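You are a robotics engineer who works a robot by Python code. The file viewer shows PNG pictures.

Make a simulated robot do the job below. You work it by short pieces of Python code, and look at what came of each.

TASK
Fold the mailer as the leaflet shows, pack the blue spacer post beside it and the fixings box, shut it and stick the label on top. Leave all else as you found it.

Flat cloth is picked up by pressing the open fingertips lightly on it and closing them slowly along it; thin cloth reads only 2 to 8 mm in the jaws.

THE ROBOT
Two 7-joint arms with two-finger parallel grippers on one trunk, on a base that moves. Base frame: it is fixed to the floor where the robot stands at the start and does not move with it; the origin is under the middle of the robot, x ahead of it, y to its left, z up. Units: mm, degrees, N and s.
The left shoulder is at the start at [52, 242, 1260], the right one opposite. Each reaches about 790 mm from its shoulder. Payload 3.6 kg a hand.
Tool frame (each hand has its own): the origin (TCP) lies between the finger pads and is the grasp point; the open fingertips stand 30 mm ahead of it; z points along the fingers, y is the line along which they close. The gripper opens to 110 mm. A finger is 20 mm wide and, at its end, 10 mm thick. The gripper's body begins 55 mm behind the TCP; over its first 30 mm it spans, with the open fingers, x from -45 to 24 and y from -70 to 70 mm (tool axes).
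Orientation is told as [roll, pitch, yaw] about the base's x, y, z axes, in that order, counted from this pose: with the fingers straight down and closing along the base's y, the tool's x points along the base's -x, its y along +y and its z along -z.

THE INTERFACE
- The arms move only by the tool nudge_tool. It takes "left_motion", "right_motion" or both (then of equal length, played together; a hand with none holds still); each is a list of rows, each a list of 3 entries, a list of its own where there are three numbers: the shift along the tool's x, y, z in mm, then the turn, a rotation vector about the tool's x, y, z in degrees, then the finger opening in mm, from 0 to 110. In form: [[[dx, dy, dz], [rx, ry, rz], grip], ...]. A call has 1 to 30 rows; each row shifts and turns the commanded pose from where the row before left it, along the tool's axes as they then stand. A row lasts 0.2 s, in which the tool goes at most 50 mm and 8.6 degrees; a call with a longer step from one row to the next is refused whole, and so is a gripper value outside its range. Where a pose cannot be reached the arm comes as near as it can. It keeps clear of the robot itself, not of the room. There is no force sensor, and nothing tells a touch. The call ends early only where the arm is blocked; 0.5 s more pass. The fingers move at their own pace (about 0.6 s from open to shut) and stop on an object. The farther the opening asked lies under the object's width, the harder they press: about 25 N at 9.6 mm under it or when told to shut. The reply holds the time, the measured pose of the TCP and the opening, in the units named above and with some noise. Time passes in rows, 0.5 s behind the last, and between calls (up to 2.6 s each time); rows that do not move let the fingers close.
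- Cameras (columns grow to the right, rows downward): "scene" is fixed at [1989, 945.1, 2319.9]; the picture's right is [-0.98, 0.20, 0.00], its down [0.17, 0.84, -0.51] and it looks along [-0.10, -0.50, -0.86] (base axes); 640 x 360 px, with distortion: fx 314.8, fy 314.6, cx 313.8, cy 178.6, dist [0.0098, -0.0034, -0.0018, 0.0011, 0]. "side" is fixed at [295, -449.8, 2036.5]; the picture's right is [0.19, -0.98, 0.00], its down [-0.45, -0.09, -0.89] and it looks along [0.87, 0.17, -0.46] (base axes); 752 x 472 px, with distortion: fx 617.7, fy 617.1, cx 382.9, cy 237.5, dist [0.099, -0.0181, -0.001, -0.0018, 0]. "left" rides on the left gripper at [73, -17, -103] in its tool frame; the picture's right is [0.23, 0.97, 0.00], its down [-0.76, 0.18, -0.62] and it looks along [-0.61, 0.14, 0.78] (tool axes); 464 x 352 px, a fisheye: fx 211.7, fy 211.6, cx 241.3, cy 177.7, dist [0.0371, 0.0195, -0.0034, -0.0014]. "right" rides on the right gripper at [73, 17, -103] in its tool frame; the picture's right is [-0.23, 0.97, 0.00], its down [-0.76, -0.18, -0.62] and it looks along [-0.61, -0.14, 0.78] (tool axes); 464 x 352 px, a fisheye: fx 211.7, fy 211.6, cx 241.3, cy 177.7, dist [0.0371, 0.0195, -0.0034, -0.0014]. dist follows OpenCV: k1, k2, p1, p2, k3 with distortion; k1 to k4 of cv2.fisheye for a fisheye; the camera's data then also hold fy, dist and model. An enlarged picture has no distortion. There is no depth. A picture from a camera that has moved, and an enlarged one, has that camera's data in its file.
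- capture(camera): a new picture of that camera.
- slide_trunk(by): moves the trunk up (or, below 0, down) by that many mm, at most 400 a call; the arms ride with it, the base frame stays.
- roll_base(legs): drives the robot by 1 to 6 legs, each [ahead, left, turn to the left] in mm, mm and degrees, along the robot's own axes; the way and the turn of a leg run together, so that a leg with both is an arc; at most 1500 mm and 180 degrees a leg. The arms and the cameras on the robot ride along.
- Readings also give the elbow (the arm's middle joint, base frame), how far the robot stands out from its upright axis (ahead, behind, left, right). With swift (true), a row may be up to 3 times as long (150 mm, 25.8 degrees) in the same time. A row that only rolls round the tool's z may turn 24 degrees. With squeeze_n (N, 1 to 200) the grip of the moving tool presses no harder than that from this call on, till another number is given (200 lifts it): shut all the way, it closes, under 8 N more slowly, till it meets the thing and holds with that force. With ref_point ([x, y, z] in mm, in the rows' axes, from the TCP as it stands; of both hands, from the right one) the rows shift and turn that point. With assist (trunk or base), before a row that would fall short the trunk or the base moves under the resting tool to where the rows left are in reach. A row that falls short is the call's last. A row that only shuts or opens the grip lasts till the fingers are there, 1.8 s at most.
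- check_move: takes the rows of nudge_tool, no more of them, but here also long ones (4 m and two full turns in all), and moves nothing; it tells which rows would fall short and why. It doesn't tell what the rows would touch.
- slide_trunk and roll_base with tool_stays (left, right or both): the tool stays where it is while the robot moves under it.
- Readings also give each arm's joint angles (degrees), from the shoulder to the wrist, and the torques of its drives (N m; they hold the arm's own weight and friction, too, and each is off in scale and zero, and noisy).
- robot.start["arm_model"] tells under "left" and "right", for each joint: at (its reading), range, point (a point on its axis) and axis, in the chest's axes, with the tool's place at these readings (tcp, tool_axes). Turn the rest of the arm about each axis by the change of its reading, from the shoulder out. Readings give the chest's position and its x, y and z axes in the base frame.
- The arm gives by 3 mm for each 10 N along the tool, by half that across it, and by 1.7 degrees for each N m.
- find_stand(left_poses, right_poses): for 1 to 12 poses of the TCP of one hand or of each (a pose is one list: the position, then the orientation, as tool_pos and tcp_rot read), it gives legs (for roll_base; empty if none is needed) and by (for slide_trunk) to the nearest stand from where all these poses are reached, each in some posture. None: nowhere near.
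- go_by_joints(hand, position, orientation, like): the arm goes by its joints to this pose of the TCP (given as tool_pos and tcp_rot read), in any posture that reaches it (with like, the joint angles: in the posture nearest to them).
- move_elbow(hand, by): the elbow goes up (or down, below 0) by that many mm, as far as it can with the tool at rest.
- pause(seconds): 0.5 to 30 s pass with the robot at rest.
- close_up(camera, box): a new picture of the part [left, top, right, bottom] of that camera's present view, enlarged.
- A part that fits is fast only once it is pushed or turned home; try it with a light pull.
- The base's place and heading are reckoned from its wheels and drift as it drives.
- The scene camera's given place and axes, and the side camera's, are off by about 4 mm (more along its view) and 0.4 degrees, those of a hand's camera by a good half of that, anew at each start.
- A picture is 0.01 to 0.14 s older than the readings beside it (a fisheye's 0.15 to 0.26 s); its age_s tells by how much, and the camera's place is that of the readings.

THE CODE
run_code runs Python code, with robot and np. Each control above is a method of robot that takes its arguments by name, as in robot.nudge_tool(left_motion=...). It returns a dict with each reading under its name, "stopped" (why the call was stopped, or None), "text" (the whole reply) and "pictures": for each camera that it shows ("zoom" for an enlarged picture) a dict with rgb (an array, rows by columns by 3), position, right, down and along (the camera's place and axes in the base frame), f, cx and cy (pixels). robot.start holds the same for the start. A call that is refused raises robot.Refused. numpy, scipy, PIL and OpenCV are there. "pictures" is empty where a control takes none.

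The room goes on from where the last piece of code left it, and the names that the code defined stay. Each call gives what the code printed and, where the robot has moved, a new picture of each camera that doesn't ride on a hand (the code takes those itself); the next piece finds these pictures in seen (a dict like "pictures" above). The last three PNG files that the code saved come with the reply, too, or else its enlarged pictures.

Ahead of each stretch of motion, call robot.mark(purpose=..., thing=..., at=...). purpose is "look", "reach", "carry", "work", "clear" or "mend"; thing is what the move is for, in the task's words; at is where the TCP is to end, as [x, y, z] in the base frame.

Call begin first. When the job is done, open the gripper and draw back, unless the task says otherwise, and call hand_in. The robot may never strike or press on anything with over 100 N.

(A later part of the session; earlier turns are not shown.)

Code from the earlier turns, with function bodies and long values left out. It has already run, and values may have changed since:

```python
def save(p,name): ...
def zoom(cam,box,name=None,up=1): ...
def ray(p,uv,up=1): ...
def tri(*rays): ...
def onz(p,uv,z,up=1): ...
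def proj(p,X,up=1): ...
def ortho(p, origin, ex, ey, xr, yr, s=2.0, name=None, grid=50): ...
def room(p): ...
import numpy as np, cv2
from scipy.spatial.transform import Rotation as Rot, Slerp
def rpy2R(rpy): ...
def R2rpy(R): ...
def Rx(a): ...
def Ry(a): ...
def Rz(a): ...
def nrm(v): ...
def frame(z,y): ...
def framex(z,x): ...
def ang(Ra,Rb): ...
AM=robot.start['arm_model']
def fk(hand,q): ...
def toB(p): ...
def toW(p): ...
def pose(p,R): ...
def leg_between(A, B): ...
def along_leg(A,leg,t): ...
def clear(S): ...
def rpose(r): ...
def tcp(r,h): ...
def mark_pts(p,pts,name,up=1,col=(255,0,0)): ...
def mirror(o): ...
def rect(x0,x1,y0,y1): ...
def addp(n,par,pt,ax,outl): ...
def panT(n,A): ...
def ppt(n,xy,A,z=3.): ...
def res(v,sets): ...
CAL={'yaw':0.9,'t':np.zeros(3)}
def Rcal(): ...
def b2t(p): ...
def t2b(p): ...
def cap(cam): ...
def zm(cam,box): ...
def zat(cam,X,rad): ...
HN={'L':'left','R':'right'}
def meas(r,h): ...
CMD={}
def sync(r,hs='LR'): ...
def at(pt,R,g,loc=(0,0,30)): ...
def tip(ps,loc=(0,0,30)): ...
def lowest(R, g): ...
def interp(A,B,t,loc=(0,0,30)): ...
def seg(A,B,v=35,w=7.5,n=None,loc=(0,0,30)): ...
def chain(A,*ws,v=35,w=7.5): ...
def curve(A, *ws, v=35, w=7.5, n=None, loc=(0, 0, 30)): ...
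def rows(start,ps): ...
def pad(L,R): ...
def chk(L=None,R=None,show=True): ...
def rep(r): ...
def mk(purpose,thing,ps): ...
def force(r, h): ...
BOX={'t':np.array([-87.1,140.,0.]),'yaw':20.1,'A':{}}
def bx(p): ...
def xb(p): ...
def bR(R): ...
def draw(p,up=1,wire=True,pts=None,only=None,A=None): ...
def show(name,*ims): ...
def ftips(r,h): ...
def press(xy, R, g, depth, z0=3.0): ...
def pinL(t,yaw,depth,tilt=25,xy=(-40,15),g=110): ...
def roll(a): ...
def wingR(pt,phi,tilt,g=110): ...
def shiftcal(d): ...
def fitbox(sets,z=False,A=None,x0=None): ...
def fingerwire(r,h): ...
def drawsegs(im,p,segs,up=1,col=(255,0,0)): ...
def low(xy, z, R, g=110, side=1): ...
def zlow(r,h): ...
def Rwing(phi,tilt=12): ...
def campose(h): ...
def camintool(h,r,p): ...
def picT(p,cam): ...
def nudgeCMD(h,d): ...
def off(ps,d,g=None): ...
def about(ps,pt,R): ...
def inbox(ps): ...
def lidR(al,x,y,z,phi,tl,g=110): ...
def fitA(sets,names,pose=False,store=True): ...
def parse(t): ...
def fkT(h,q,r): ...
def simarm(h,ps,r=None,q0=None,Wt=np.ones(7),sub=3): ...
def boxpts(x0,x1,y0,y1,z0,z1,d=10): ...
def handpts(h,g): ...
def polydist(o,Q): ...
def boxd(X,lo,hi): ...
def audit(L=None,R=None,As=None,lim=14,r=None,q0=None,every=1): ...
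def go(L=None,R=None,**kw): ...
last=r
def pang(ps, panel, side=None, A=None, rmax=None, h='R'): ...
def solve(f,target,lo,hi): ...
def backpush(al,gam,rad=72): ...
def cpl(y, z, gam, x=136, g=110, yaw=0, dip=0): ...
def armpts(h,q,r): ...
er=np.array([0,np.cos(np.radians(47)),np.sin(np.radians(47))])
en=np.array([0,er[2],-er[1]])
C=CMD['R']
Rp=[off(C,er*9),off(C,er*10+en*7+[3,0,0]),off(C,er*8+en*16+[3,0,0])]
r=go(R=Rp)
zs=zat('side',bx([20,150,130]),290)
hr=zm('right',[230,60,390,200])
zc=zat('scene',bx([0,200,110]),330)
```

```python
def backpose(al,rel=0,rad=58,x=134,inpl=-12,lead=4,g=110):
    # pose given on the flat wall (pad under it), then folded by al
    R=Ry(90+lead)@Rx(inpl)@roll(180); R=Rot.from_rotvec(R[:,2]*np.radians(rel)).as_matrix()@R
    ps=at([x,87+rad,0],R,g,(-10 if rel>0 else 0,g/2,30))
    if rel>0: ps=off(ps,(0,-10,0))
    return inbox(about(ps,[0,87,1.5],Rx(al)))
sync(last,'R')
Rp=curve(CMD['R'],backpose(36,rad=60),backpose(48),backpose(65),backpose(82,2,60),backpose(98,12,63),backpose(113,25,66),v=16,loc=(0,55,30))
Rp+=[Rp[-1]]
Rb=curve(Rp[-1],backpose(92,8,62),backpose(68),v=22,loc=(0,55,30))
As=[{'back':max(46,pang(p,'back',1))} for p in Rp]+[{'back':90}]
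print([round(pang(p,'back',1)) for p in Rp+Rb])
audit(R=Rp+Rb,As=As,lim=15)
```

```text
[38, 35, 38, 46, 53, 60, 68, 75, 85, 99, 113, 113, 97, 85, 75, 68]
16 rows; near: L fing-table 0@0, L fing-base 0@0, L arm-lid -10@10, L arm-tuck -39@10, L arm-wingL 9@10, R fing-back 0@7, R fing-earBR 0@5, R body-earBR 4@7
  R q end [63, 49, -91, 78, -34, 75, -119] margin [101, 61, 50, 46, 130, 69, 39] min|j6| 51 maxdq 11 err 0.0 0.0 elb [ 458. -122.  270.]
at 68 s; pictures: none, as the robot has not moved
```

```python
def pivot(ps,R,loc): return about(ps,tip(ps,loc),R)
for dx,dz in[(0,0),(8,0),(8,-15),(8,15),(12,-25),(5,-30)]:
    Lp=seg(CMD['L'],pivot(CMD['L'],Rz(dz)@Rx(dx),(9,0,29)),n=6,loc=(9,0,29))
    print(dx,dz); audit(L=Lp,As=[{'back':113}],lim=15,every=10)
```

```text
0 0
6 rows; near: L fing-table 0@0, L fing-base 0@0, L arm-lid -15@0, L arm-tuck -38@0, L arm-wingL 3@0
  L q end [92, 8, -126, 116, -164, 90, -80] margin [78, 31, 21, 28, 0, 74, 92] min|j6| 89 maxdq 0 err 0.0 0.0 elb [-264.    8.  347.]
8 0
6 rows; near: L fing-table 0@0, L fing-base 0@0, L arm-lid -9@0, L arm-tuck -41@5, L arm-wingL 6@0
  L q end [103, -7, -141, 118, -164, 84, -55] margin [67, 16, 6, 26, 0, 76, 96] min|j6| 83 maxdq 4 err 0.0 0.0 elb [-186.    7.  401.]
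8 -15
6 rows; near: L fing-table 0@0, L fing-base 0@0, L arm-lid -8@0, L arm-tuck -35@0, L arm-wingL 8@0
  L q end [110, -10, -146, 120, -164, 70, -55] margin [60, 13, 1, 24, 0, 78, 96] min|j6| 69 maxdq 11 err 9.2 2.6 elb [-173.    3.  434.]
8 15
6 rows; near: L fing-table 0@0, L fing-base 0@0, L arm-lid -10@0, L arm-tuck -37@5, L arm-wingL 5@0
  L q end [95, -3, -131, 113, -164, 99, -62] margin [75, 20, 16, 28, 0, 65, 96] min|j6| 90 maxdq 3 err 0.0 0.0 elb [-204.    8.  360.]
12 -25
6 rows; near: L fing-table 0@0, L fing-base 0@0, L arm-lid -5@0, L arm-tuck -37@5, L arm-wingL 11@0
  L q end [110, -7, -144, 120, -164, 66, -65] margin [60, 16, 3, 24, 0, 81, 99] min|j6| 66 maxdq 11 err 25.9 7.7 elb [-186.    5.  439.]
5 -30
6 rows; near: L fing-table 0@0, L fing-base 0@0, L arm-lid -25@5, L arm-tuck -39@5, L arm-wingL -1@5
  L q end [98, 14, -131, 120, -164, 68, -96] margin [61, 20, 3, 24, 0, 80, 76] min|j6| 61 maxdq 29 err 13.8 4.3 elb [-294.    8.  376.]
at 68 s; pictures: none, as the robot has not moved
```

```python
mk('work','the back wall of the mailer',Rp[-1])
r=go(R=Rp); print(pang(meas(r,'R')+(110,),'back',1),force(r,'R'),r['right_joint torques'])
BOX['A']={'back':113}
zs=zat('side',bx([20,50,150]),300); hr=cap('right')
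show('a.png',draw(zs,1.4,wire=True,only=['base','back','lid','tuck','wingL','wingR','earBL','earBR']),draw(hr,1.6,wire=False))
```

```text
L tip [-34.6  11.5   7.6] err [-1.6 -1.9  7.4] rot [ 0.1 -0.1 -0.2] w 109.9 elb [-265.   10.  351.] q [93, 9, -125, 118, -164, 90, -80]
R tip [124.5  19.1  63.1] err [-0.7  2.5 -1.5] rot [ 0.4 -0.4 -0.3] w 109.9 elb [ 492. -175.  268.] q [52, 59, -84, 98, -31, 50, -131]
110.87564181566978 [15.8 -7.1 28.9] [8.39, 5.03, 5.32, 4.17, 0.39, 1.41, 0.08]
at 71 s; pictures: scene, side, a.png
```

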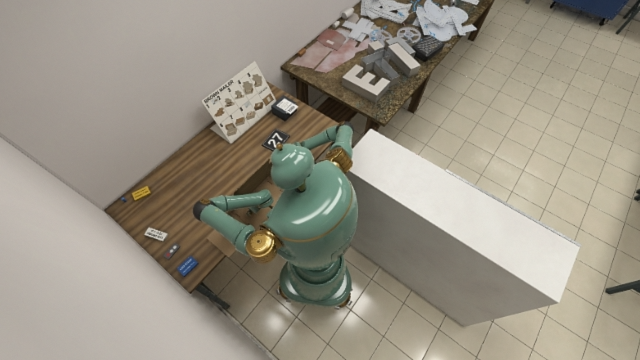

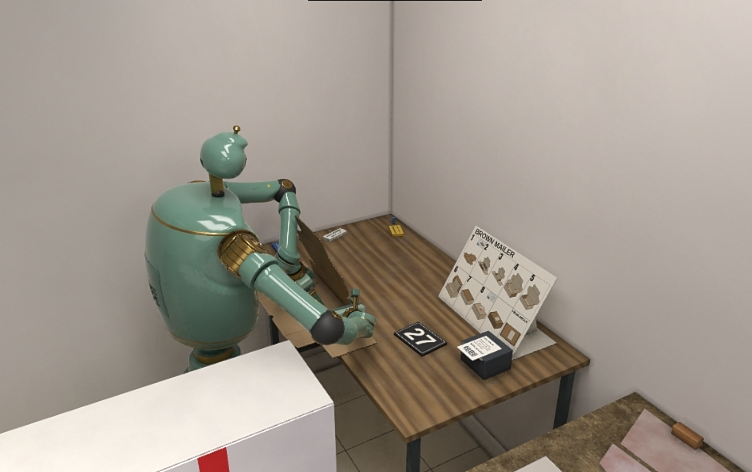

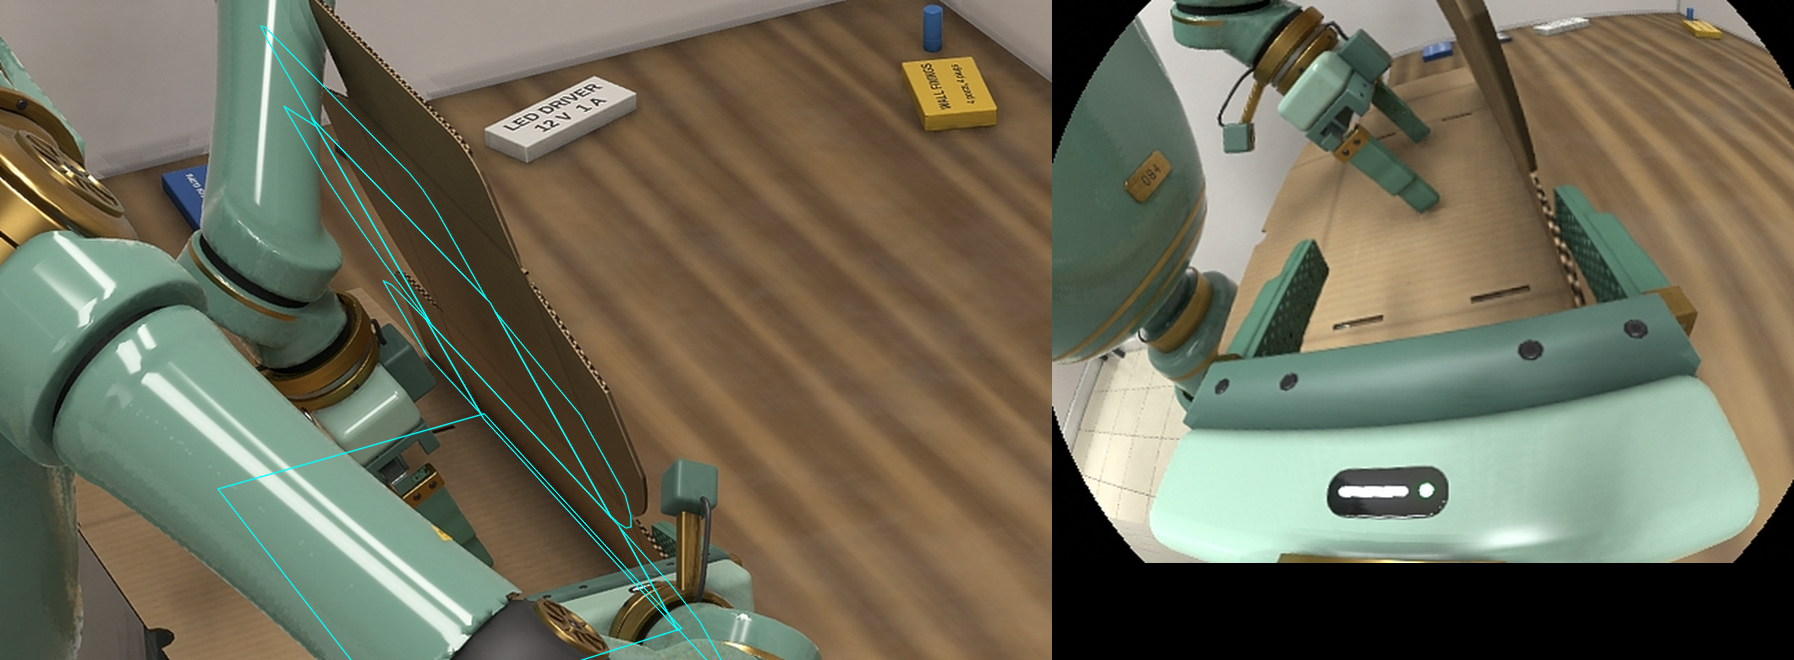

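```python
Rb=curve(CMD['R'],backpose(92,8,62),backpose(66),v=22,loc=(0,55,30))
r=go(R=Rb); print(pang(meas(r,'R')+(110,),'back',1),force(r,'R'),r['right_joint torques'])
BOX['A']={'back':80}
zs=zat('side',bx([20,120,150]),300); hr=zm('right',[230,60,390,200])
show('a.png',draw(zs,1.5,wire=True,only=['back','lid','wingL','wingR','earBL','earBR']),draw(hr,1.2,wire=False))
```

```text
L tip [-34.6  11.5   7.6] err [-1.6 -1.9  7.4] rot [ 0.2 -0.1 -0.2] w 109.9 elb [-265.   10.  351.] q [93, 9, -125, 118, -164, 90, -80]
R tip [129.8  66.6  78.6] err [-2.8  0.3  2.5] rot [ 0.  -0.3  0.1] w 109.7 elb [ 455. -118.  276.] q [64, 49, -92, 78, -34, 75, -117]
66.72818485850165 [12.  -0.  28.7] [13.18, 4.32, 6.2, 1.7, 0.71, 0.67, -0.02]
at 72 s; pictures: scene, side, a.png
```

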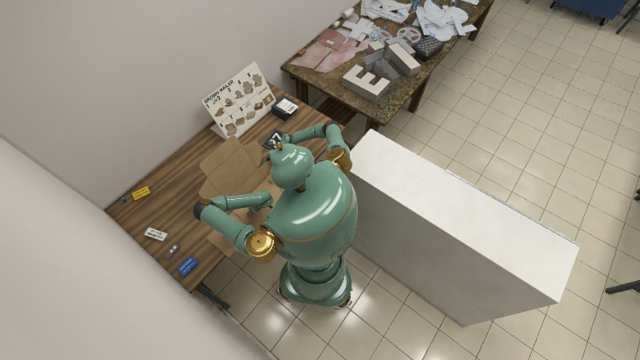

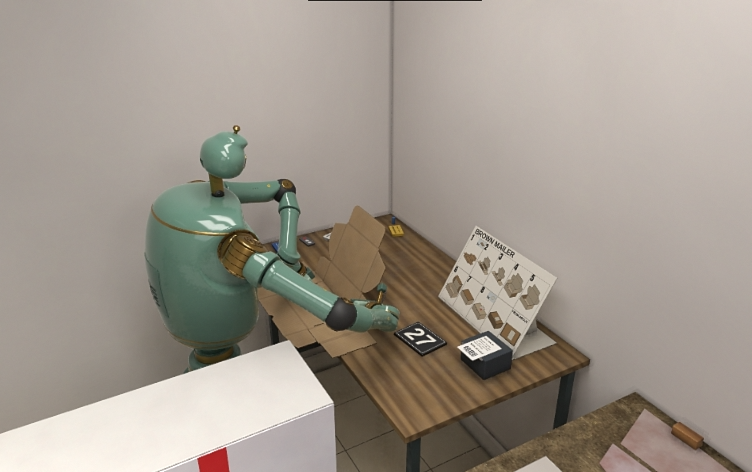

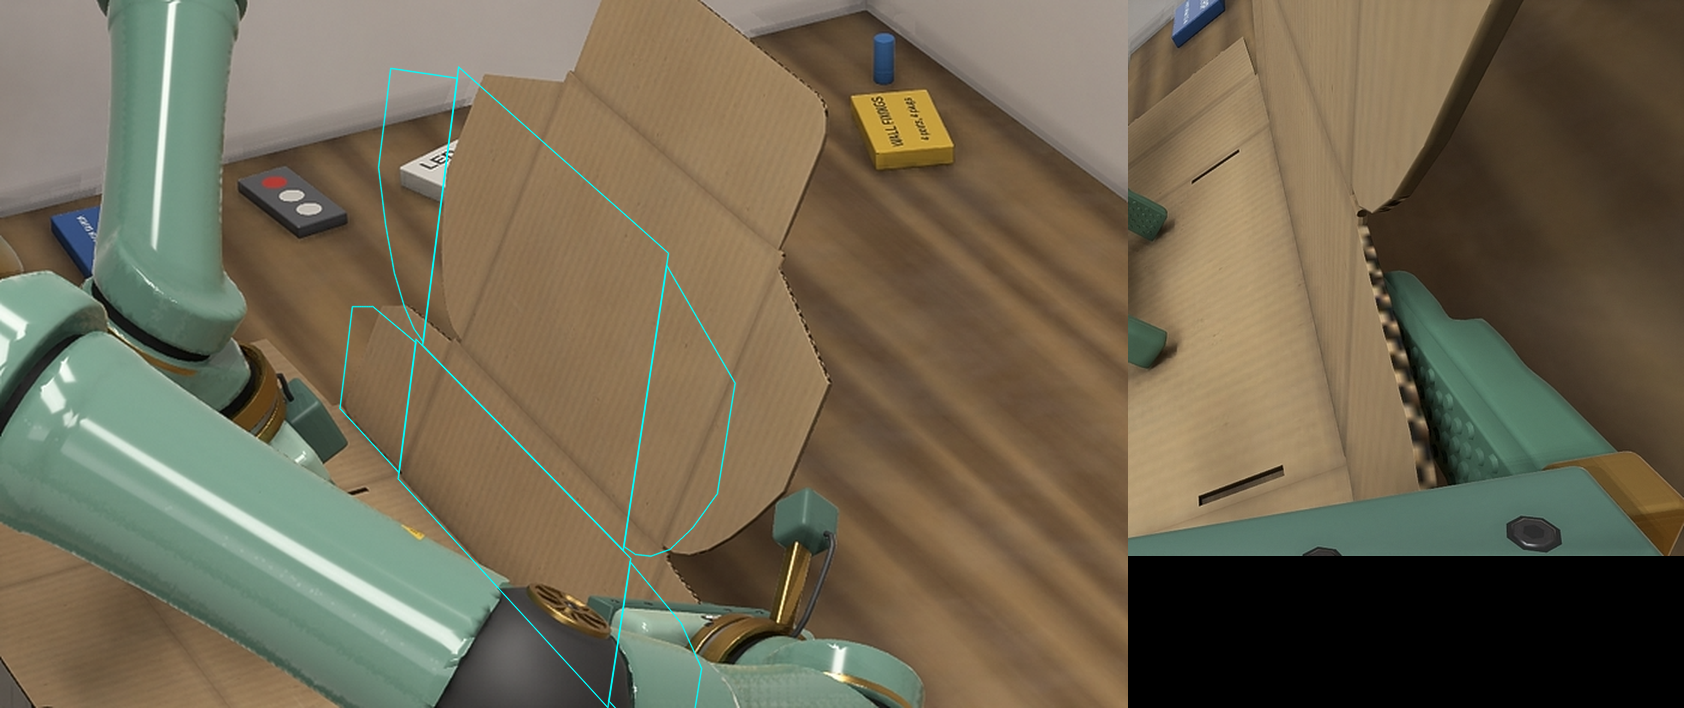

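```python
fitA([(zs,1.5,[('wingL',(-202.2,311),(485,75)),('lid',(122.5,344.7),(784,252)),('lid',(-122.5,344.7),(569,71)),('earBL',(-213.5,157),(383,306)),('lid',(-122.5,176),(460,341)),('lid',(122.5,176),(664,547)),('wingR',(202.2,311),(830,381)),('base',(-127.7,64),(368,488))])],['back','lid','wingR'],pose=True)
def pinY(h,xy,depth,tilt,g=100):
    s=-1 if h=='L' else 1
    return press(bx([xy[0],xy[1],0])[:2],bR(Ry(s*tilt)@roll(s*90)),g,depth)
nudgeCMD('L',[0,0,0])
C=CMD['L']
Lp=curve(C,off(C,(-3,0,22)),at(bx([-120,-5,45]),Ry(-12)@Rx(12)@roll(-40),100),pinY('L',(-270,0),-25,28),v=30,w=8)+[pinY('L',(-276,0),d,28) for d in(-12,-3,3,6.5)]
q=audit(L=Lp,lim=15); chk(L=Lp)
Rp=curve(CMD['R'],backpose(82,2,62),backpose(98,12,65),backpose(113,25,68),backpose(128,40,70,inpl=-10),backpose(142,56,72,inpl=-5),v=16,loc=(0,55,30))
As=[{'back':pang(p,'back',1)} for p in Rp]; print([round(a['back']) for a in As])
audit(L=[Lp[-1]],R=Rp,As=As,q0=q,lim=20)
```

```text
fit {'back': 65.3, 'lid': -0.7, 'wingR': 3.5, 'x': -6.5, 'y': 7.4, 'yaw': -0.1} res [-0.3 -1.6  0.4  1.7 -0.3  0.6 -0.5 -0.8  0.5  1.1  0.  -0.4  0.  -0.1  0.2 -0.6]
18 rows; near: L fing-table 0@16, L fing-inL 0@16, L arm-wall -37@13, R fing-back 2@0, R fing-earBR 0@0, R body-earBR 7@0
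  L q end [74, 73, -100, 109, -94, 52, -80] margin [75, 34, 24, 13, 2, 74, 92] min|j6| 52 maxdq 8 err 0.0 0.0 elb [-532. -192.  344.]
check(18 rows): every row is in reach
[74, 81, 92, 104, 116, 129, 142]
7 rows; near: L fing-table 0@0, L fing-inL 0@0, L arm-wall -33@0, R fing-back 0@0, R fing-lid 17@3, R fing-earBR 0@0, R fing-wingR 18@3, R body-table 18@6, R body-earBR 5@2, R body-wingR 13@6, R body-sideR 16@6, R body-topR 15@6, R body-inR 16@6, R arm-table 1@6
  L q end [74, 73, -100, 109, -94, 52, -80] margin [96, 74, 47, 35, 70, 112, 92] min|j6| 52 maxdq 0 err 0.0 0.0 elb [-532. -192.  344.]
  R q end [45, 59, -83, 96, -25, 56, -142] margin [107, 73, 57, 45, 130, 93, 30] min|j6| 49 maxdq 6 err 0.0 0.0 elb [ 492. -191.  252.]
at 72 s; pictures: scene, side
```

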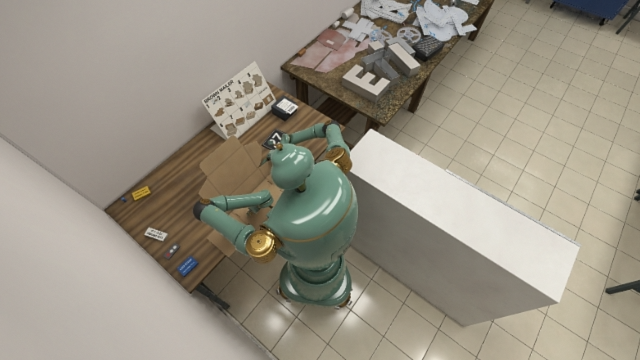

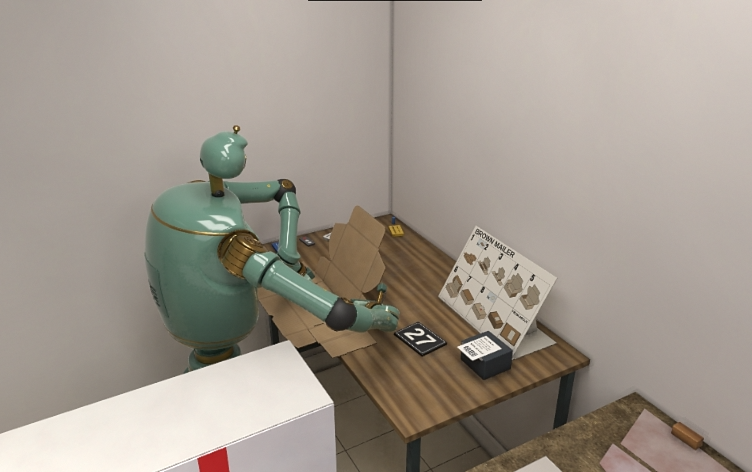

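```python
def swivel(h,q,dz,r=None):
    r=r or last; q=np.array(q,float); rng=np.array(AM[HN[h]]['range']); P0,R0_,pts,axs=fkT(h,q,r); z0=pts[3][2]
    for it in range(600):
        P,R,pts,axs=fkT(h,q,r)
        if (pts[3][2]-z0)*np.sign(dz)>=abs(dz): break
        J=np.array([np.concatenate([np.cross(a,P-p)/300,a]) for a,p in zip(axs,pts)]).T
        n=np.linalg.svd(J)[2][-1]; dzd=sum(np.cross(axs[i],pts[3]-pts[i])[2]*n[i] for i in range(3))
        e=np.concatenate([(P0-P)/300,Rot.from_matrix(R0_@R.T).as_rotvec()])
        qn=q+n*np.sign(dzd*dz)*1.0+np.degrees(np.linalg.pinv(J)@e)
        if (qn<rng[:,0]-0.3).any() or (qn>rng[:,1]+0.3).any() or abs(dzd)<3: break
        q=qn
    return q,fkT(h,q,r)[2][3]
for tilt,xx in[(28,-276),(15,-288),(8,-300)]:
    Lp=curve(C,off(C,(-3,0,22)),at(bx([-120,-5,45]),Ry(-8)@Rx(12)@roll(-40),100),pinY('L',(xx,0),-25,tilt),v=30,w=8)
    S=simarm('L',Lp); print(tilt,[s[1].round().tolist() for s in S[3::2]])
    for dz in(-150,-100,-50,50,100):
        qq,e=swivel('L',S[-1][0],dz); print('   ',dz,qq.round(),e.round())
```

```text
28 [[-355.0, -12.0, 355.0], [-416.0, -45.0, 347.0], [-464.0, -86.0, 343.0], [-501.0, -131.0, 346.0], [-525.0, -171.0, 351.0], [-537.0, -202.0, 356.0]]
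    -150 [  11.   52.  -11.  113. -135.  103.  -97.] [-486. -263.  205.]
    -100 [  18.   63.  -26.  113. -121.   87.  -88.] [-516. -249.  255.]
    -50 [  37.   72.  -51.  113. -108.   72.  -82.] [-533. -228.  305.]
    50 [ 112.   69. -141.  113.  -80.   42.  -80.] [-527. -169.  407.]
    100 [ 116.   67. -147.  113.  -76.   39.  -81.] [-523. -161.  417.]
15 [[-359.0, -13.0, 354.0], [-421.0, -49.0, 346.0], [-464.0, -86.0, 344.0], [-499.0, -128.0, 349.0], [-524.0, -169.0, 355.0]]
    -150 [  16.   52.  -17.  117. -151.  113.  -93.] [-485. -247.  208.]
    -100 [  25.   63.  -33.  117. -137.   96.  -81.] [-514. -231.  258.]
    -50 [  46.   71.  -59.  117. -125.   82.  -72.] [-529. -211.  308.]
    50 [ 111.   67. -137.  117. -104.   52.  -59.] [-522. -157.  409.]
    100 [ 118.   63. -147.  117. -100.   46.  -58.] [-513. -144.  428.]
8 [[-357.0, -13.0, 354.0], [-419.0, -47.0, 346.0], [-459.0, -81.0, 345.0], [-494.0, -119.0, 350.0], [-520.0, -160.0, 357.0]]
    -150 [  19.   52.  -20.  119. -160.  119.  -94.] [-484. -238.  210.]
    -100 [  29.   63.  -37.  119. -145.  103.  -80.] [-512. -222.  259.]
    -50 [  50.   70.  -64.  119. -134.   88.  -70.] [-526. -202.  309.]
    50 [ 111.   65. -136.  119. -114.   59.  -54.] [-517. -149.  411.]
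    100 [ 118.   61. -147.  119. -109.   52.  -51.] [-507. -135.  433.]
at 72 s; pictures: none, as the robot has not moved
```

```python
def fake(r,dx,dy,dz):
    f=dict(r); c=b2t(r['chest position'])+np.array([dx,dy-dz*0.29,dz]); f['chest position']=t2b(c)
    Rc=Rcal()@np.array(r['chest axes']).T; f['chest axes']=(Rcal().T@Rx(dz*0.046)@Rc).T
    return f
def restand(r,dx,dy,dz,poses):
    q={h:np.array(r[HN[h]+'_joint angles']) for h in 'LR'}
    for t in np.linspace(0,1,6)[1:]:
        f=fake(r,dx*t,dy*t,dz*t)
        for h in 'LR': q[h]=simarm(h,[poses[h]],f,q[h])[-1][0]
    return f,q
def armpts(h,q,r):
    P,R,pts,axs=fkT(h,q,r); d=axs[5]*(-np.sign(axs[5]@R[:,2]))
    return np.vstack([np.linspace(pts[1],pts[3],8)[2:],np.linspace(pts[3],pts[5],8)[1:],pts[5]+d*30,pts[5]+d*58,pts[5]+d*45+(pts[3]-pts[5])*0.25]),np.array([50]*5+[66]+[43]*6+[42,46,52,43])
L1=curve(C,off(C,(-3,0,22)),at(bx([-100,-5,42]),Ry(-10)@Rx(14)@roll(-30),100),v=30,w=8)
L2=curve(L1[-1],pinY('L',(-272,0),-25,22),v=30,w=8)+[pinY('L',(-280,0),d,22) for d in(-12,-3,3,6.5)]
qa=audit(L=L1)
r1=dict(last); r1['left_joint angles']=qa['L']
f,q=restand(r1,45,-45,40,{'L':L1[-1],'R':CMD['R']}); print(q)
q2=audit(L=L2,r=f,q0=q)
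Rp=curve(CMD['R'],backpose(82,2,62),backpose(98,12,65,inpl=-13),backpose(113,25,68,inpl=-14),backpose(128,40,70,inpl=-12,lead=8),backpose(142,56,72,inpl=-8,lead=13),v=16,loc=(0,55,30))
As=[{'back':pang(p,'back',1)} for p in Rp]; print([round(a['back']) for a in As])
audit(L=[L2[-1]],R=Rp,As=As,q0=q2,r=f,lim=20)
```

```text
6 rows; near: R fing-back 2@0, R fing-earBR 0@0, R body-earBR 7@0
  L q end [89, 39, -112, 130, -154, 78, -69] margin [75, 33, 23, 14, 2, 73, 92] min|j6| 78 maxdq 7 err 0.0 0.0 elb [-418.  -47.  344.]
{'L': array([  84.6,   44.1, -113.4,  116.8, -146.3,   64.6,  -79. ]), 'R': array([  62.3,   30. ,  -92.6,   50.1,  -35.8,   85.3, -123.4])}
12 rows; near: L fing-table 0@10, L fing-inL 0@10, L arm-wall 18@7, R fing-back 2@0, R fing-earBR 0@0, R body-earBR 7@0
  L q end [73, 64, -102, 89, -91, 56, -90] margin [86, 71, 35, 28, 23, 101, 82] min|j6| 55 maxdq 6 err 0.0 0.0 elb [-465. -210.  368.]
[74, 81, 92, 104, 115, 129, 142]
7 rows; near: L fing-table 0@0, L fing-inL 0@0, L arm-wall 24@0, R fing-back 0@0, R fing-lid 17@3, R fing-earBR 0@3, R fing-wingR 18@3, R body-earBR 5@2, R body-wingR 6@6
  L q end [73, 64, -102, 89, -91, 56, -90] margin [97, 83, 45, 55, 73, 108, 82] min|j6| 55 maxdq 0 err 0.0 0.0 elb [-465. -210.  368.]
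  R q end [53, 45, -88, 82, -34, 53, -131] margin [109, 56, 56, 54, 128, 84, 40] min|j6| 50 maxdq 8 err 0.0 0.0 elb [ 487. -189.  275.]
at 72 s; pictures: none, as the robot has not moved
```

```python
def rT(r):
    x,y,h=r['robot x, y, heading']; p=b2t([x,y,0]); return p[0],p[1],h+139.5+CAL['yaw']
print(rT(last))
mk('reach','the left side flap of the mailer',L2[-1])
r=go(L=L1,quiet=True)
r=robot.roll_base(legs=[[-45,-50,0]],tool_stays='both'); last=r; print(r['stopped'],rT(r))
r=robot.slide_trunk(by=40,tool_stays='both'); last=r; print(r['stopped']); rep(r)
zs=zat('side',bx([20,60,100]),330); zc=zat('scene',bx([-100,30,50]),300)
im=drawsegs(draw(zs,1.4),zs,fingerwire(r,'R')+fingerwire(r,'L'),1.4); im2=drawsegs(draw(zc,1.4),zc,fingerwire(r,'L'),1.4)
show('a.png',im,im2)
hl=cap('left');hr=cap('right'); show('b.png',draw(hl,1.8),draw(hr,1.8))
```

```text
(np.float64(-0.5398201270409118), np.float64(-377.2175091442839), 89.5)
None (np.float64(45.29591333274516), np.float64(-419.548768731065), 89.60000000000001)
None
L tip [-109.1    3.6   41.4] err [-2.7  1.1 -0.6] rot [-0.1 -0.3  0. ] w 100.1 elb [-394. -124.  380.] q [85, 45, -114, 117, -146, 64, -80]
R tip [131.3  66.6  76.9] err [-1.4  0.3  0.8] rot [ 0.2 -0.3  0.1] w 109.6 elb [ 426. -129.  276.] q [62, 30, -92, 52, -36, 83, -122]
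at 77 s; pictures: scene, side, a.png, b.png
```

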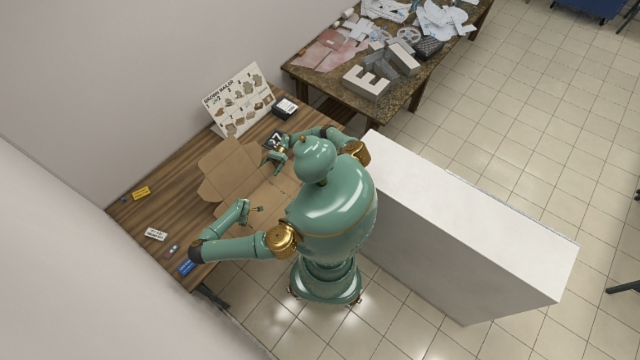

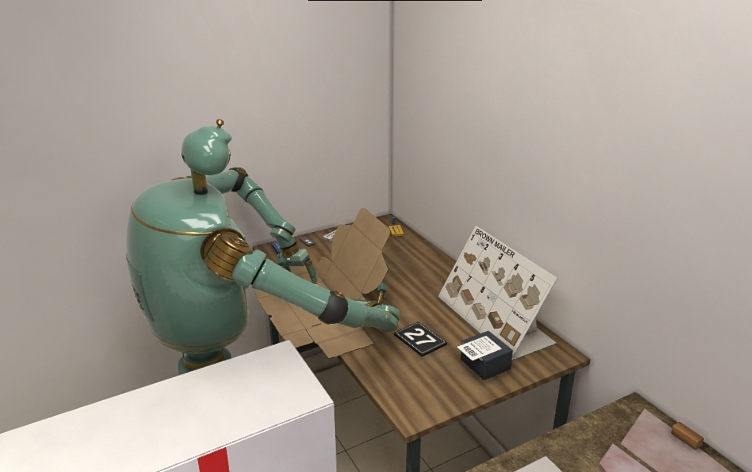

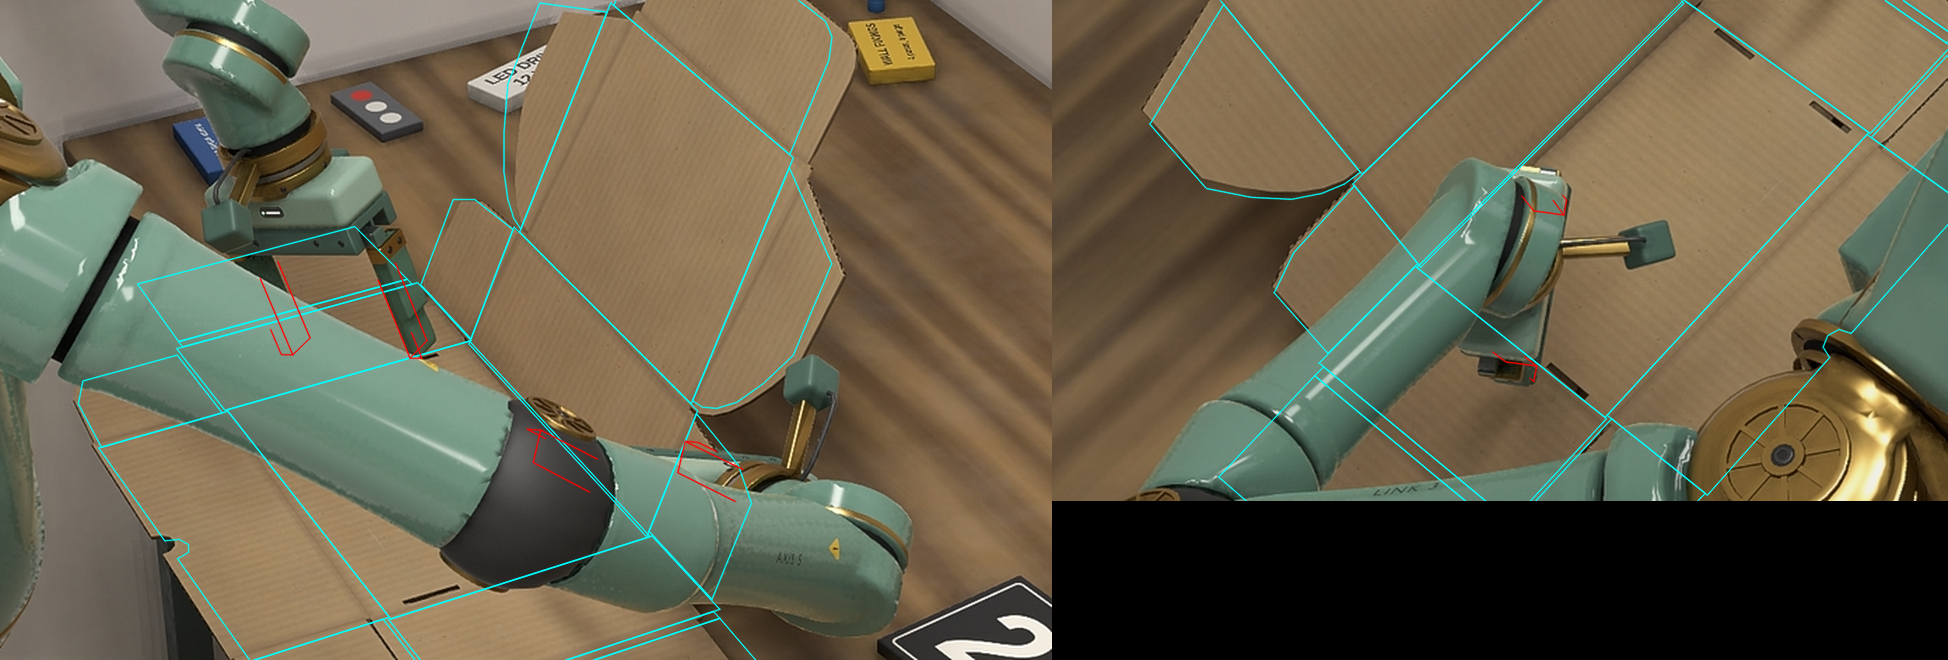

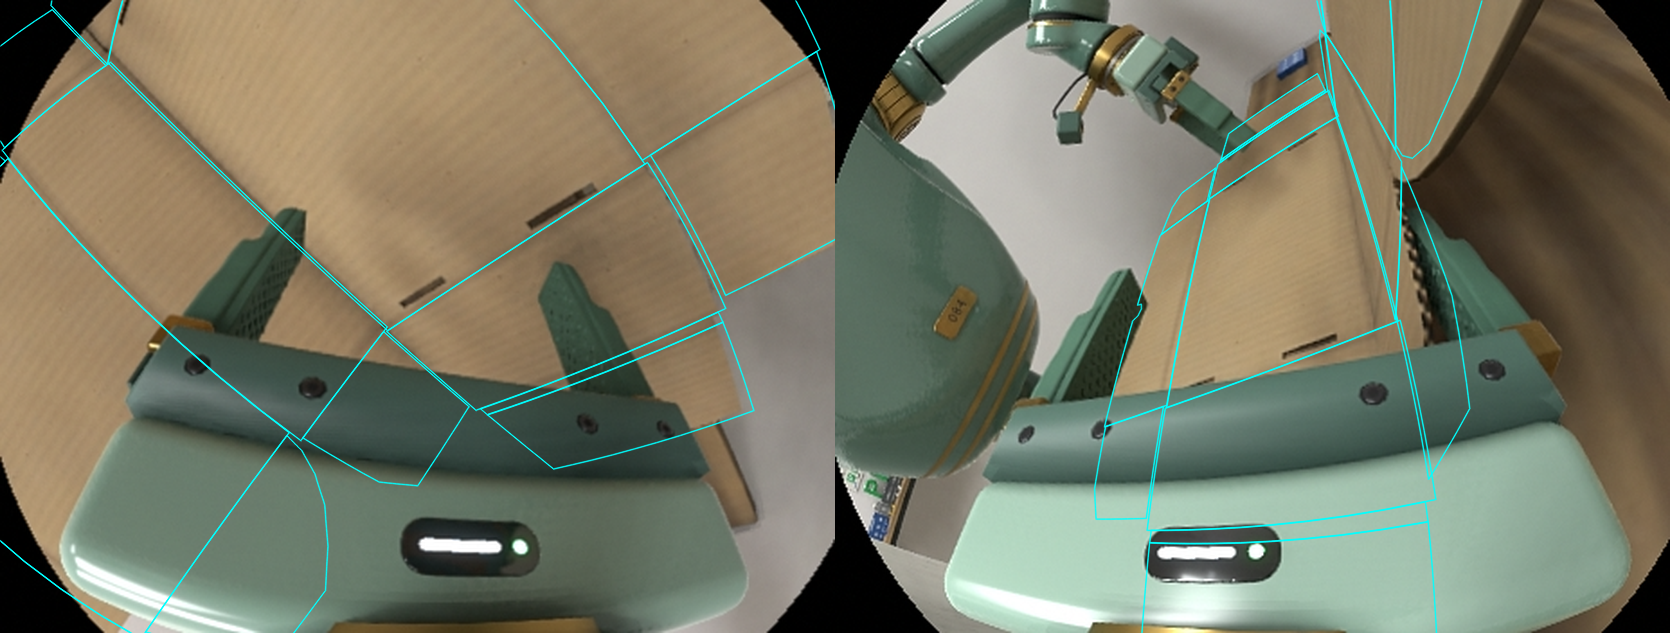

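```python
fitA([(zs,1.4,[('lid',(122.5,344.7),(809,161)),('wingR',(202.2,311),(843,272)),('lid',(122.5,176),(694,410)),('base',(127.7,-64),(404,602)),('base',(127.7,-28),(459,587)),('base',(131,-89),(367,619)),('front',(-131,-175.3),(96,447))]),
      (zc,1.4,[('base',(127.7,64),(1716-1052,30)),('base',(127.7,28),(1752-1052,56)),('base',(127.7,-28),(1811-1052,104)),('base',(127.7,-64),(1849-1052,130)),('base',(-127.7,-64),(1587-1052,397)),('wingL',(-202.2,311),(1142-1052,110))])],['back','lid'],pose=True)
v=fitbox([(hl,1.8,[((-127.7,-64),(594,187)),((-127.7,-28),(529,225)),((-127.7,28),(444,280)),((-127.7,64),(401,305))])])
v=fitbox([(hr,1.8,[((127.7,28),(1283-835,356)),((127.7,64),(1336-835,337)),((-127.7,64),(1314-835,135))])])
L2=curve(CMD['L'],pinY('L',(-272,5),-25,22),v=30,w=8)+[pinY('L',(-280,5),d,22) for d in(-12,-3,3,6.5)]
audit(L=L2)
```

```text
fit {'back': 58.4, 'lid': 3.0, 'x': -7.5, 'y': 0.9, 'yaw': -1.6} res [-0.5  5.9 -1.2  2.6 -1.   1.3  0.5  2.   0.8  1.1  0.6  0.5 -3.4 -1.6 -2.  -1.1 -1.3  0.4 -1.8 -2.2 -1.7 -0.1 -1.2 -0.4  0.5  1.3]
fit [-6.2  2.4 -2.1] res mm [ 0.7 -0.6 -0.2  0.6 -0.4 -0.4 -0.2  0.7]
fit [-7.  -1.7 -1.2] res mm [-0.3  0.9  0.5  0.2 -1.1 -2.1]
12 rows; near: L fing-table 0@10, L fing-inL 0@10, L arm-wall 24@7, R fing-back 0@0, R fing-earBR 0@0, R body-earBR 6@0
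  L q end [74, 63, -103, 87, -89, 57, -94] margin [86, 71, 35, 28, 24, 102, 78] min|j6| 57 maxdq 7 err 0.0 0.0 elb [-459. -205.  368.]
at 77 s; pictures: none, as the robot has not moved
```

```python
BOX['t']=np.array([-7,0.8,0]); BOX['yaw']=-1.7
L2=curve(CMD['L'],pinY('L',(-272,14),-25,22,96),v=30,w=8)+[pinY('L',(-280,14),d,22,96) for d in(-12,-3,3,6.5)]
r=go(L=L2); print(force(r,'L'),zlow(r,'L'))
Rp=curve(CMD['R'],backpose(82,2,62,x=136),backpose(98,12,65,inpl=-13,x=136),backpose(113,25,68,inpl=-14,x=136),backpose(128,40,70,inpl=-12,lead=8,x=136),backpose(141,55,71,inpl=-8,lead=13,x=136),v=13,loc=(0,55,30))
As=[{'back':pang(p,'back',1)} for p in Rp]; print([round(a['back']) for a in As])
audit(R=Rp,As=As,lim=20)
A=dict(BOX['A'],back=141); print(bx(ppt('tuck',(0,426),A)), b2t(last['chest position']))
```

```text
L tip [-287.9   24.1    6.9] err [-1.8  0.9  7. ] rot [ 0.1 -0.6  0.2] w 95.9 elb [-456. -203.  367.] q [73, 62, -101, 85, -89, 60, -96]
R tip [131.7  66.   77.5] err [-1.  -0.3  1.4] rot [ 0.3 -0.3  0.2] w 109.6 elb [ 422. -129.  278.] q [62, 30, -92, 52, -36, 84, -122]
[-5.7  1.   8.9] 3.431080478255115
[69, 78, 88, 98, 108, 118, 130, 141]
8 rows; near: L fing-table 0@0, L fing-inL 0@0, L arm-wall 34@0, R fing-back 0@0, R fing-lid 18@3, R fing-earBR 0@1, R fing-wingR 18@7, R body-earBR 6@0, R body-wingR 9@7
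  R q end [51, 47, -86, 86, -34, 50, -129] margin [110, 57, 57, 56, 128, 87, 42] min|j6| 46 maxdq 7 err 0.0 0.0 elb [ 497. -198.  272.]
[ -12.5 -184.4  203.3] [  47.6 -380.4  442.1]
at 80 s; pictures: scene, side
```

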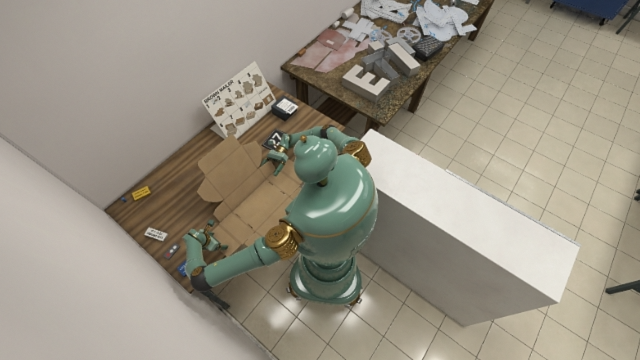

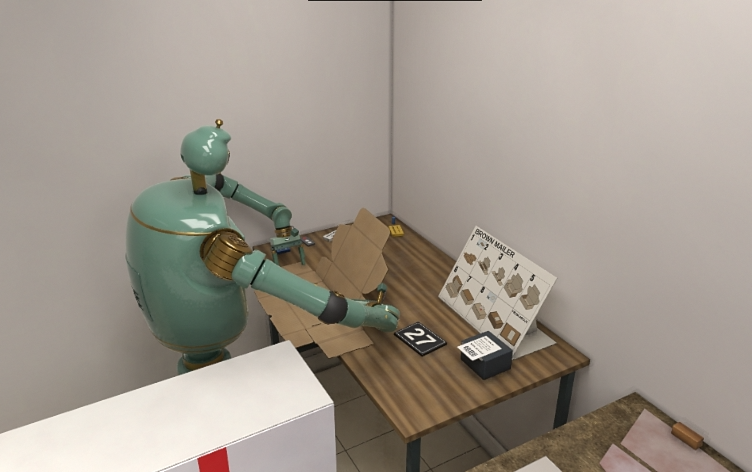

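```python
Rp=curve(CMD['R'],backpose(82,2,62,x=136),backpose(98,12,65,inpl=-13,x=136),backpose(113,25,68,inpl=-14,x=136),backpose(126,38,70,inpl=-12,lead=8,x=136),backpose(137,50,71,inpl=-9,lead=12,x=136),v=13,loc=(0,55,30))
mk('work','the back wall of the mailer',Rp[-1])
r=go(R=Rp); print(pang(meas(r,'R')+(110,),'back',1),force(r,'R'),r['right_joint torques'])
BOX['A']={'back':135}
zs=zat('side',bx([20,0,100]),330); hl=cap('left')
show('a.png',draw(zs,1.4,wire=True),draw(hl,1.6,wire=True))
```

```text
L tip [-287.8   24.1    6.9] err [-1.7  1.2  7. ] rot [-0.  -0.7 -0.7] w 96.2 elb [-452. -199.  365.] q [73, 62, -101, 85, -89, 60, -98]
R tip [125.8 -12.7  59.8] err [-1.1  1.5  4. ] rot [ 0.9 -0.2 -0.1] w 109.8 elb [ 495. -200.  273.] q [50, 47, -84, 87, -35, 48, -129]
132.6787963352296 [10.7 -1.9 21.2] [9.29, 3.14, 3.31, 2.73, -0.1, 0.75, 0.22]
at 82 s; pictures: scene, side, a.png
```

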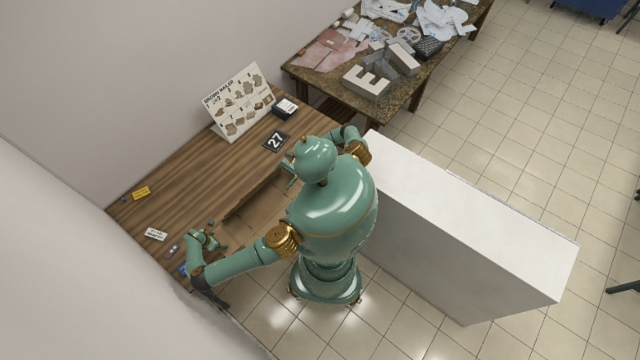

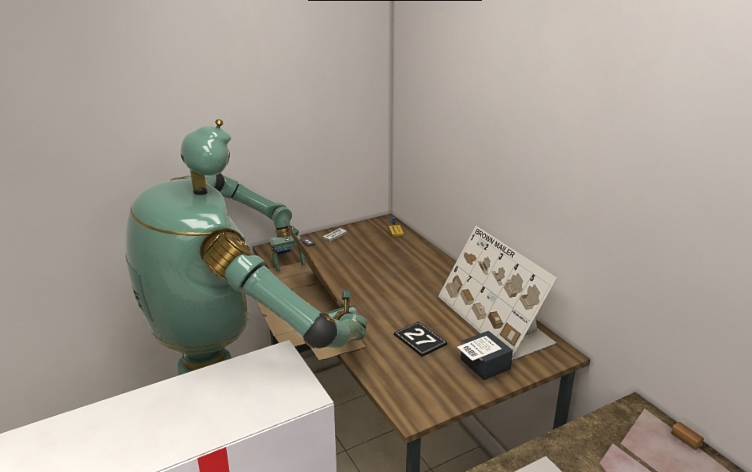

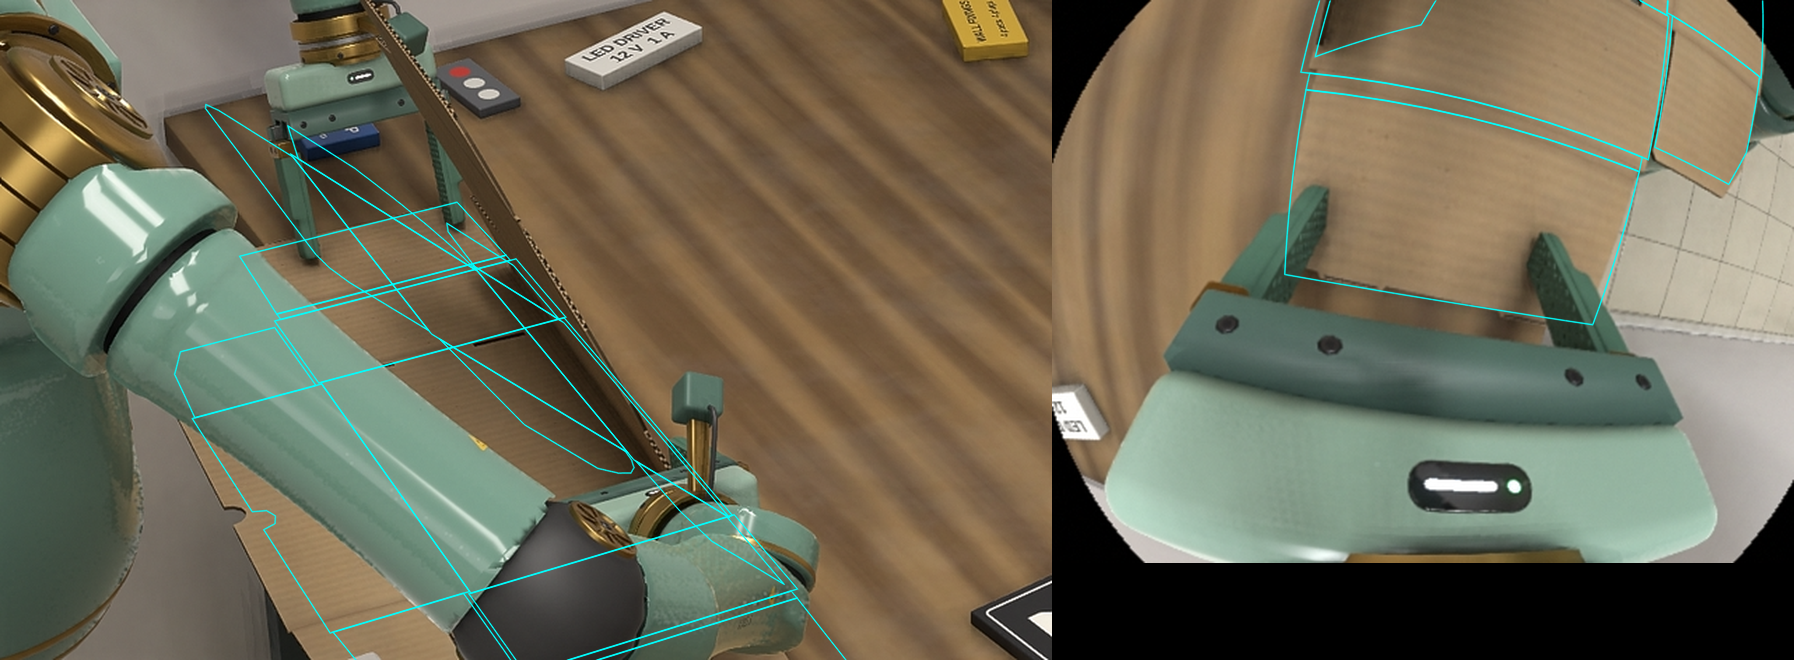

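```python
zc=zat('scene',bx([-50,0,80]),330); hr=cap('right')
BOX['A']={'back':110}; BOX['yaw']=-5.5; BOX['t']=np.array([-7,-17,0.])
show('a.png',draw(zc,1.7,wire=True,only=['base','lid','tuck','wingL','sideL','earBL']),draw(hr,1.7,wire=True,only=['base','back','front','sideR']))
```

```text
at 82 s; pictures: a.png
```

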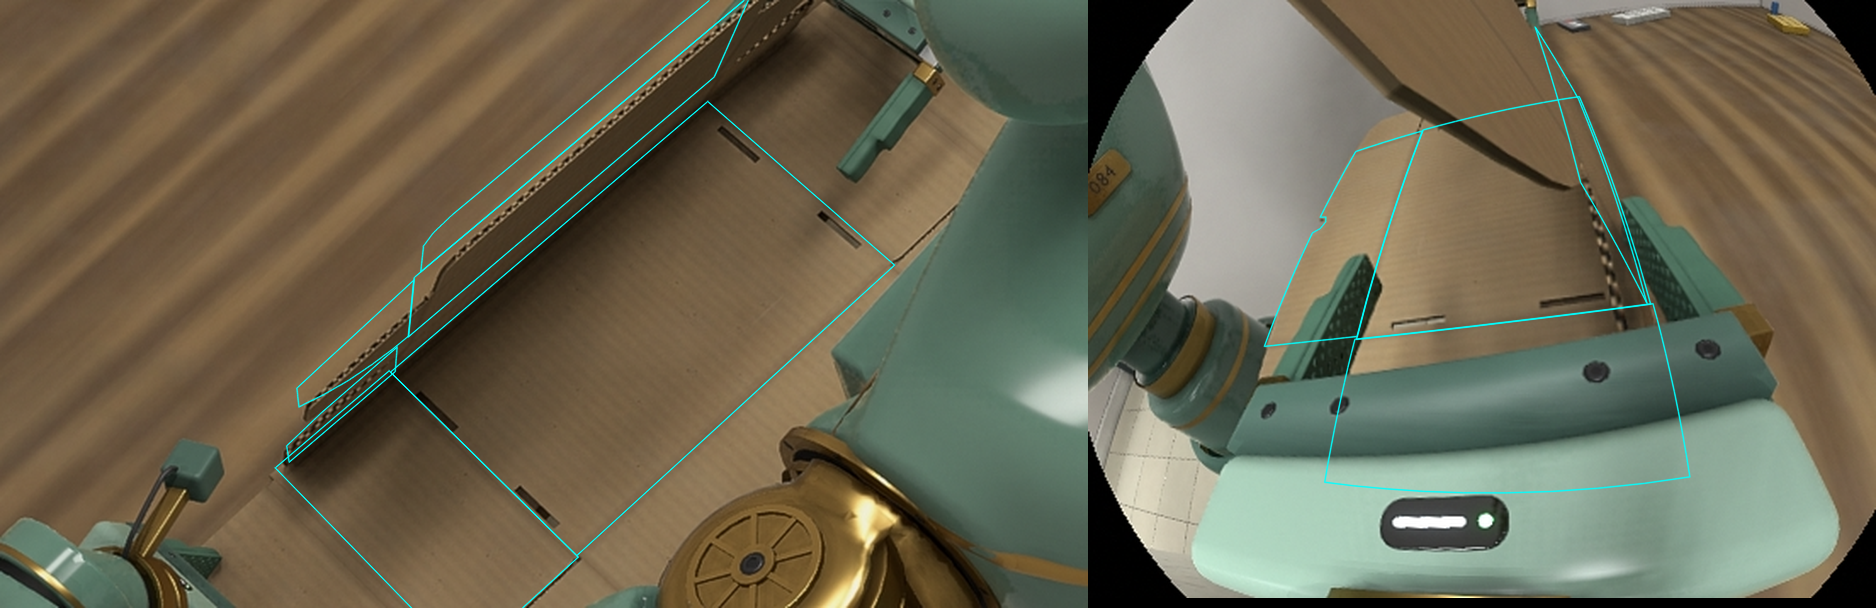

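```python
fitA([(zc,1.7,[('base',(127.7,64),(720,129)),('base',(127.7,28),(758,160)),('base',(127.7,-28),(820,214)),('base',(127.7,-64),(859,246)),('base',(-127.7,-64),(558,526)),('base',(-127.7,-28),(518,489)),('base',(131,-89),(892,262)),('wingL',(-202.2,311),(305,411))]),
      (hr,1.7,[('base',(127.7,28),(1540-1088,305)),('base',(127.7,64),(1604-1088,296)),('base',(127.7,-28),(1445-1088,318)),('base',(127.7,-64),(1392-1088,325))])],['back'],pose=True)
def backpose(al,rel=8,rad=70,x=136,inpl=-12,lead=5,g=110):
    R=Ry(90+lead)@Rx(inpl)@roll(180); R=Rot.from_rotvec(R[:,2]*np.radians(rel)).as_matrix()@R
    return inbox(about(at([x,87+rad,0],R,g,(-10,g/2,30)),[0,87,1.5],Rx(al)))
print(pang(meas(last,'R')+(110,),'back',1), xb(tip(meas(last,'R'),(-10,55,30))))
lc=(-10,55,30)
Ra=curve(CMD['R'],backpose(95,18,58),backpose(76,10,66),backpose(72,8,75),v=20,loc=lc)
Rb=curve(Ra[-1],backpose(85,10,74),backpose(100,18,70,inpl=-13),backpose(113,28,64,inpl=-14,lead=8),backpose(126,38,57,inpl=-13,lead=13),backpose(139,50,50,inpl=-10,lead=19),v=11,loc=lc)
Rp=Ra+Rb
As=[{'back':max(60,pang(p,'back',1))} for p in Rp]; print([round(a['back']) for a in As])
audit(R=Rp,As=As,lim=20)
```

```text
fit {'back': 112.5, 'x': -9.2, 'y': -16.9, 'yaw': -4.7} res [-0.  -0.2  0.3  1.  -0.4 -0.4  0.2  0.9  0.1  1.   0.1  0.4 -0.6  3.7  2.2 -2.   1.5  0.1  2.4 -0.1  0.6  0.3 -0.3  0.5]
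111.3484351413611 [133.2  70.1  49. ]
[102, 91, 79, 72, 78, 84, 90, 97, 104, 112, 120, 128, 139]
13 rows; near: L fing-table 0@0, L fing-inL 0@0, L arm-wall 34@0, R fing-back 3@3, R fing-lid 9@3, R fing-earBR 0@1, R fing-wingR 2@3, R body-earBR 6@0, R body-wingR 13@12
  R q end [52, 49, -89, 92, -39, 42, -123] margin [110, 65, 58, 50, 125, 98, 48] min|j6| 41 maxdq 6 err 0.0 0.0 elb [ 506. -201.  281.]
at 82 s; pictures: none, as the robot has not moved
```

```python
r=go(L=[off(CMD['L'],(0,0,-1.5))],R=Rp); print(pang(meas(r,'R')+(110,),'back',1),force(r,'R'),r['right_joint torques'])
BOX['A']={'back':136}
zs=zat('side',bx([20,0,100]),330); hr=cap('right')
show('a.png',draw(zs,1.4,wire=True),draw(hr,1.7,wire=True,only=['base','back','front','sideR']))
```

```text
L tip [-287.5   24.2    6.8] err [-1.4  1.3  8.4] rot [-0.  -0.7 -0.6] w 96.2 elb [-454. -202.  365.] q [73, 62, -101, 84, -89, 60, -97]
R tip [125.6 -33.1  48.7] err [-1.4 -0.6  3.6] rot [ 1.1  0.1 -0.3] w 109.8 elb [ 508. -206.  284.] q [52, 49, -89, 93, -38, 40, -123]
135.23039947714494 [13.  -2.4 19.9] [7.52, 4.26, 3.04, 1.94, 0.0, 0.48, 0.25]
at 85 s; pictures: scene, side, a.png
```

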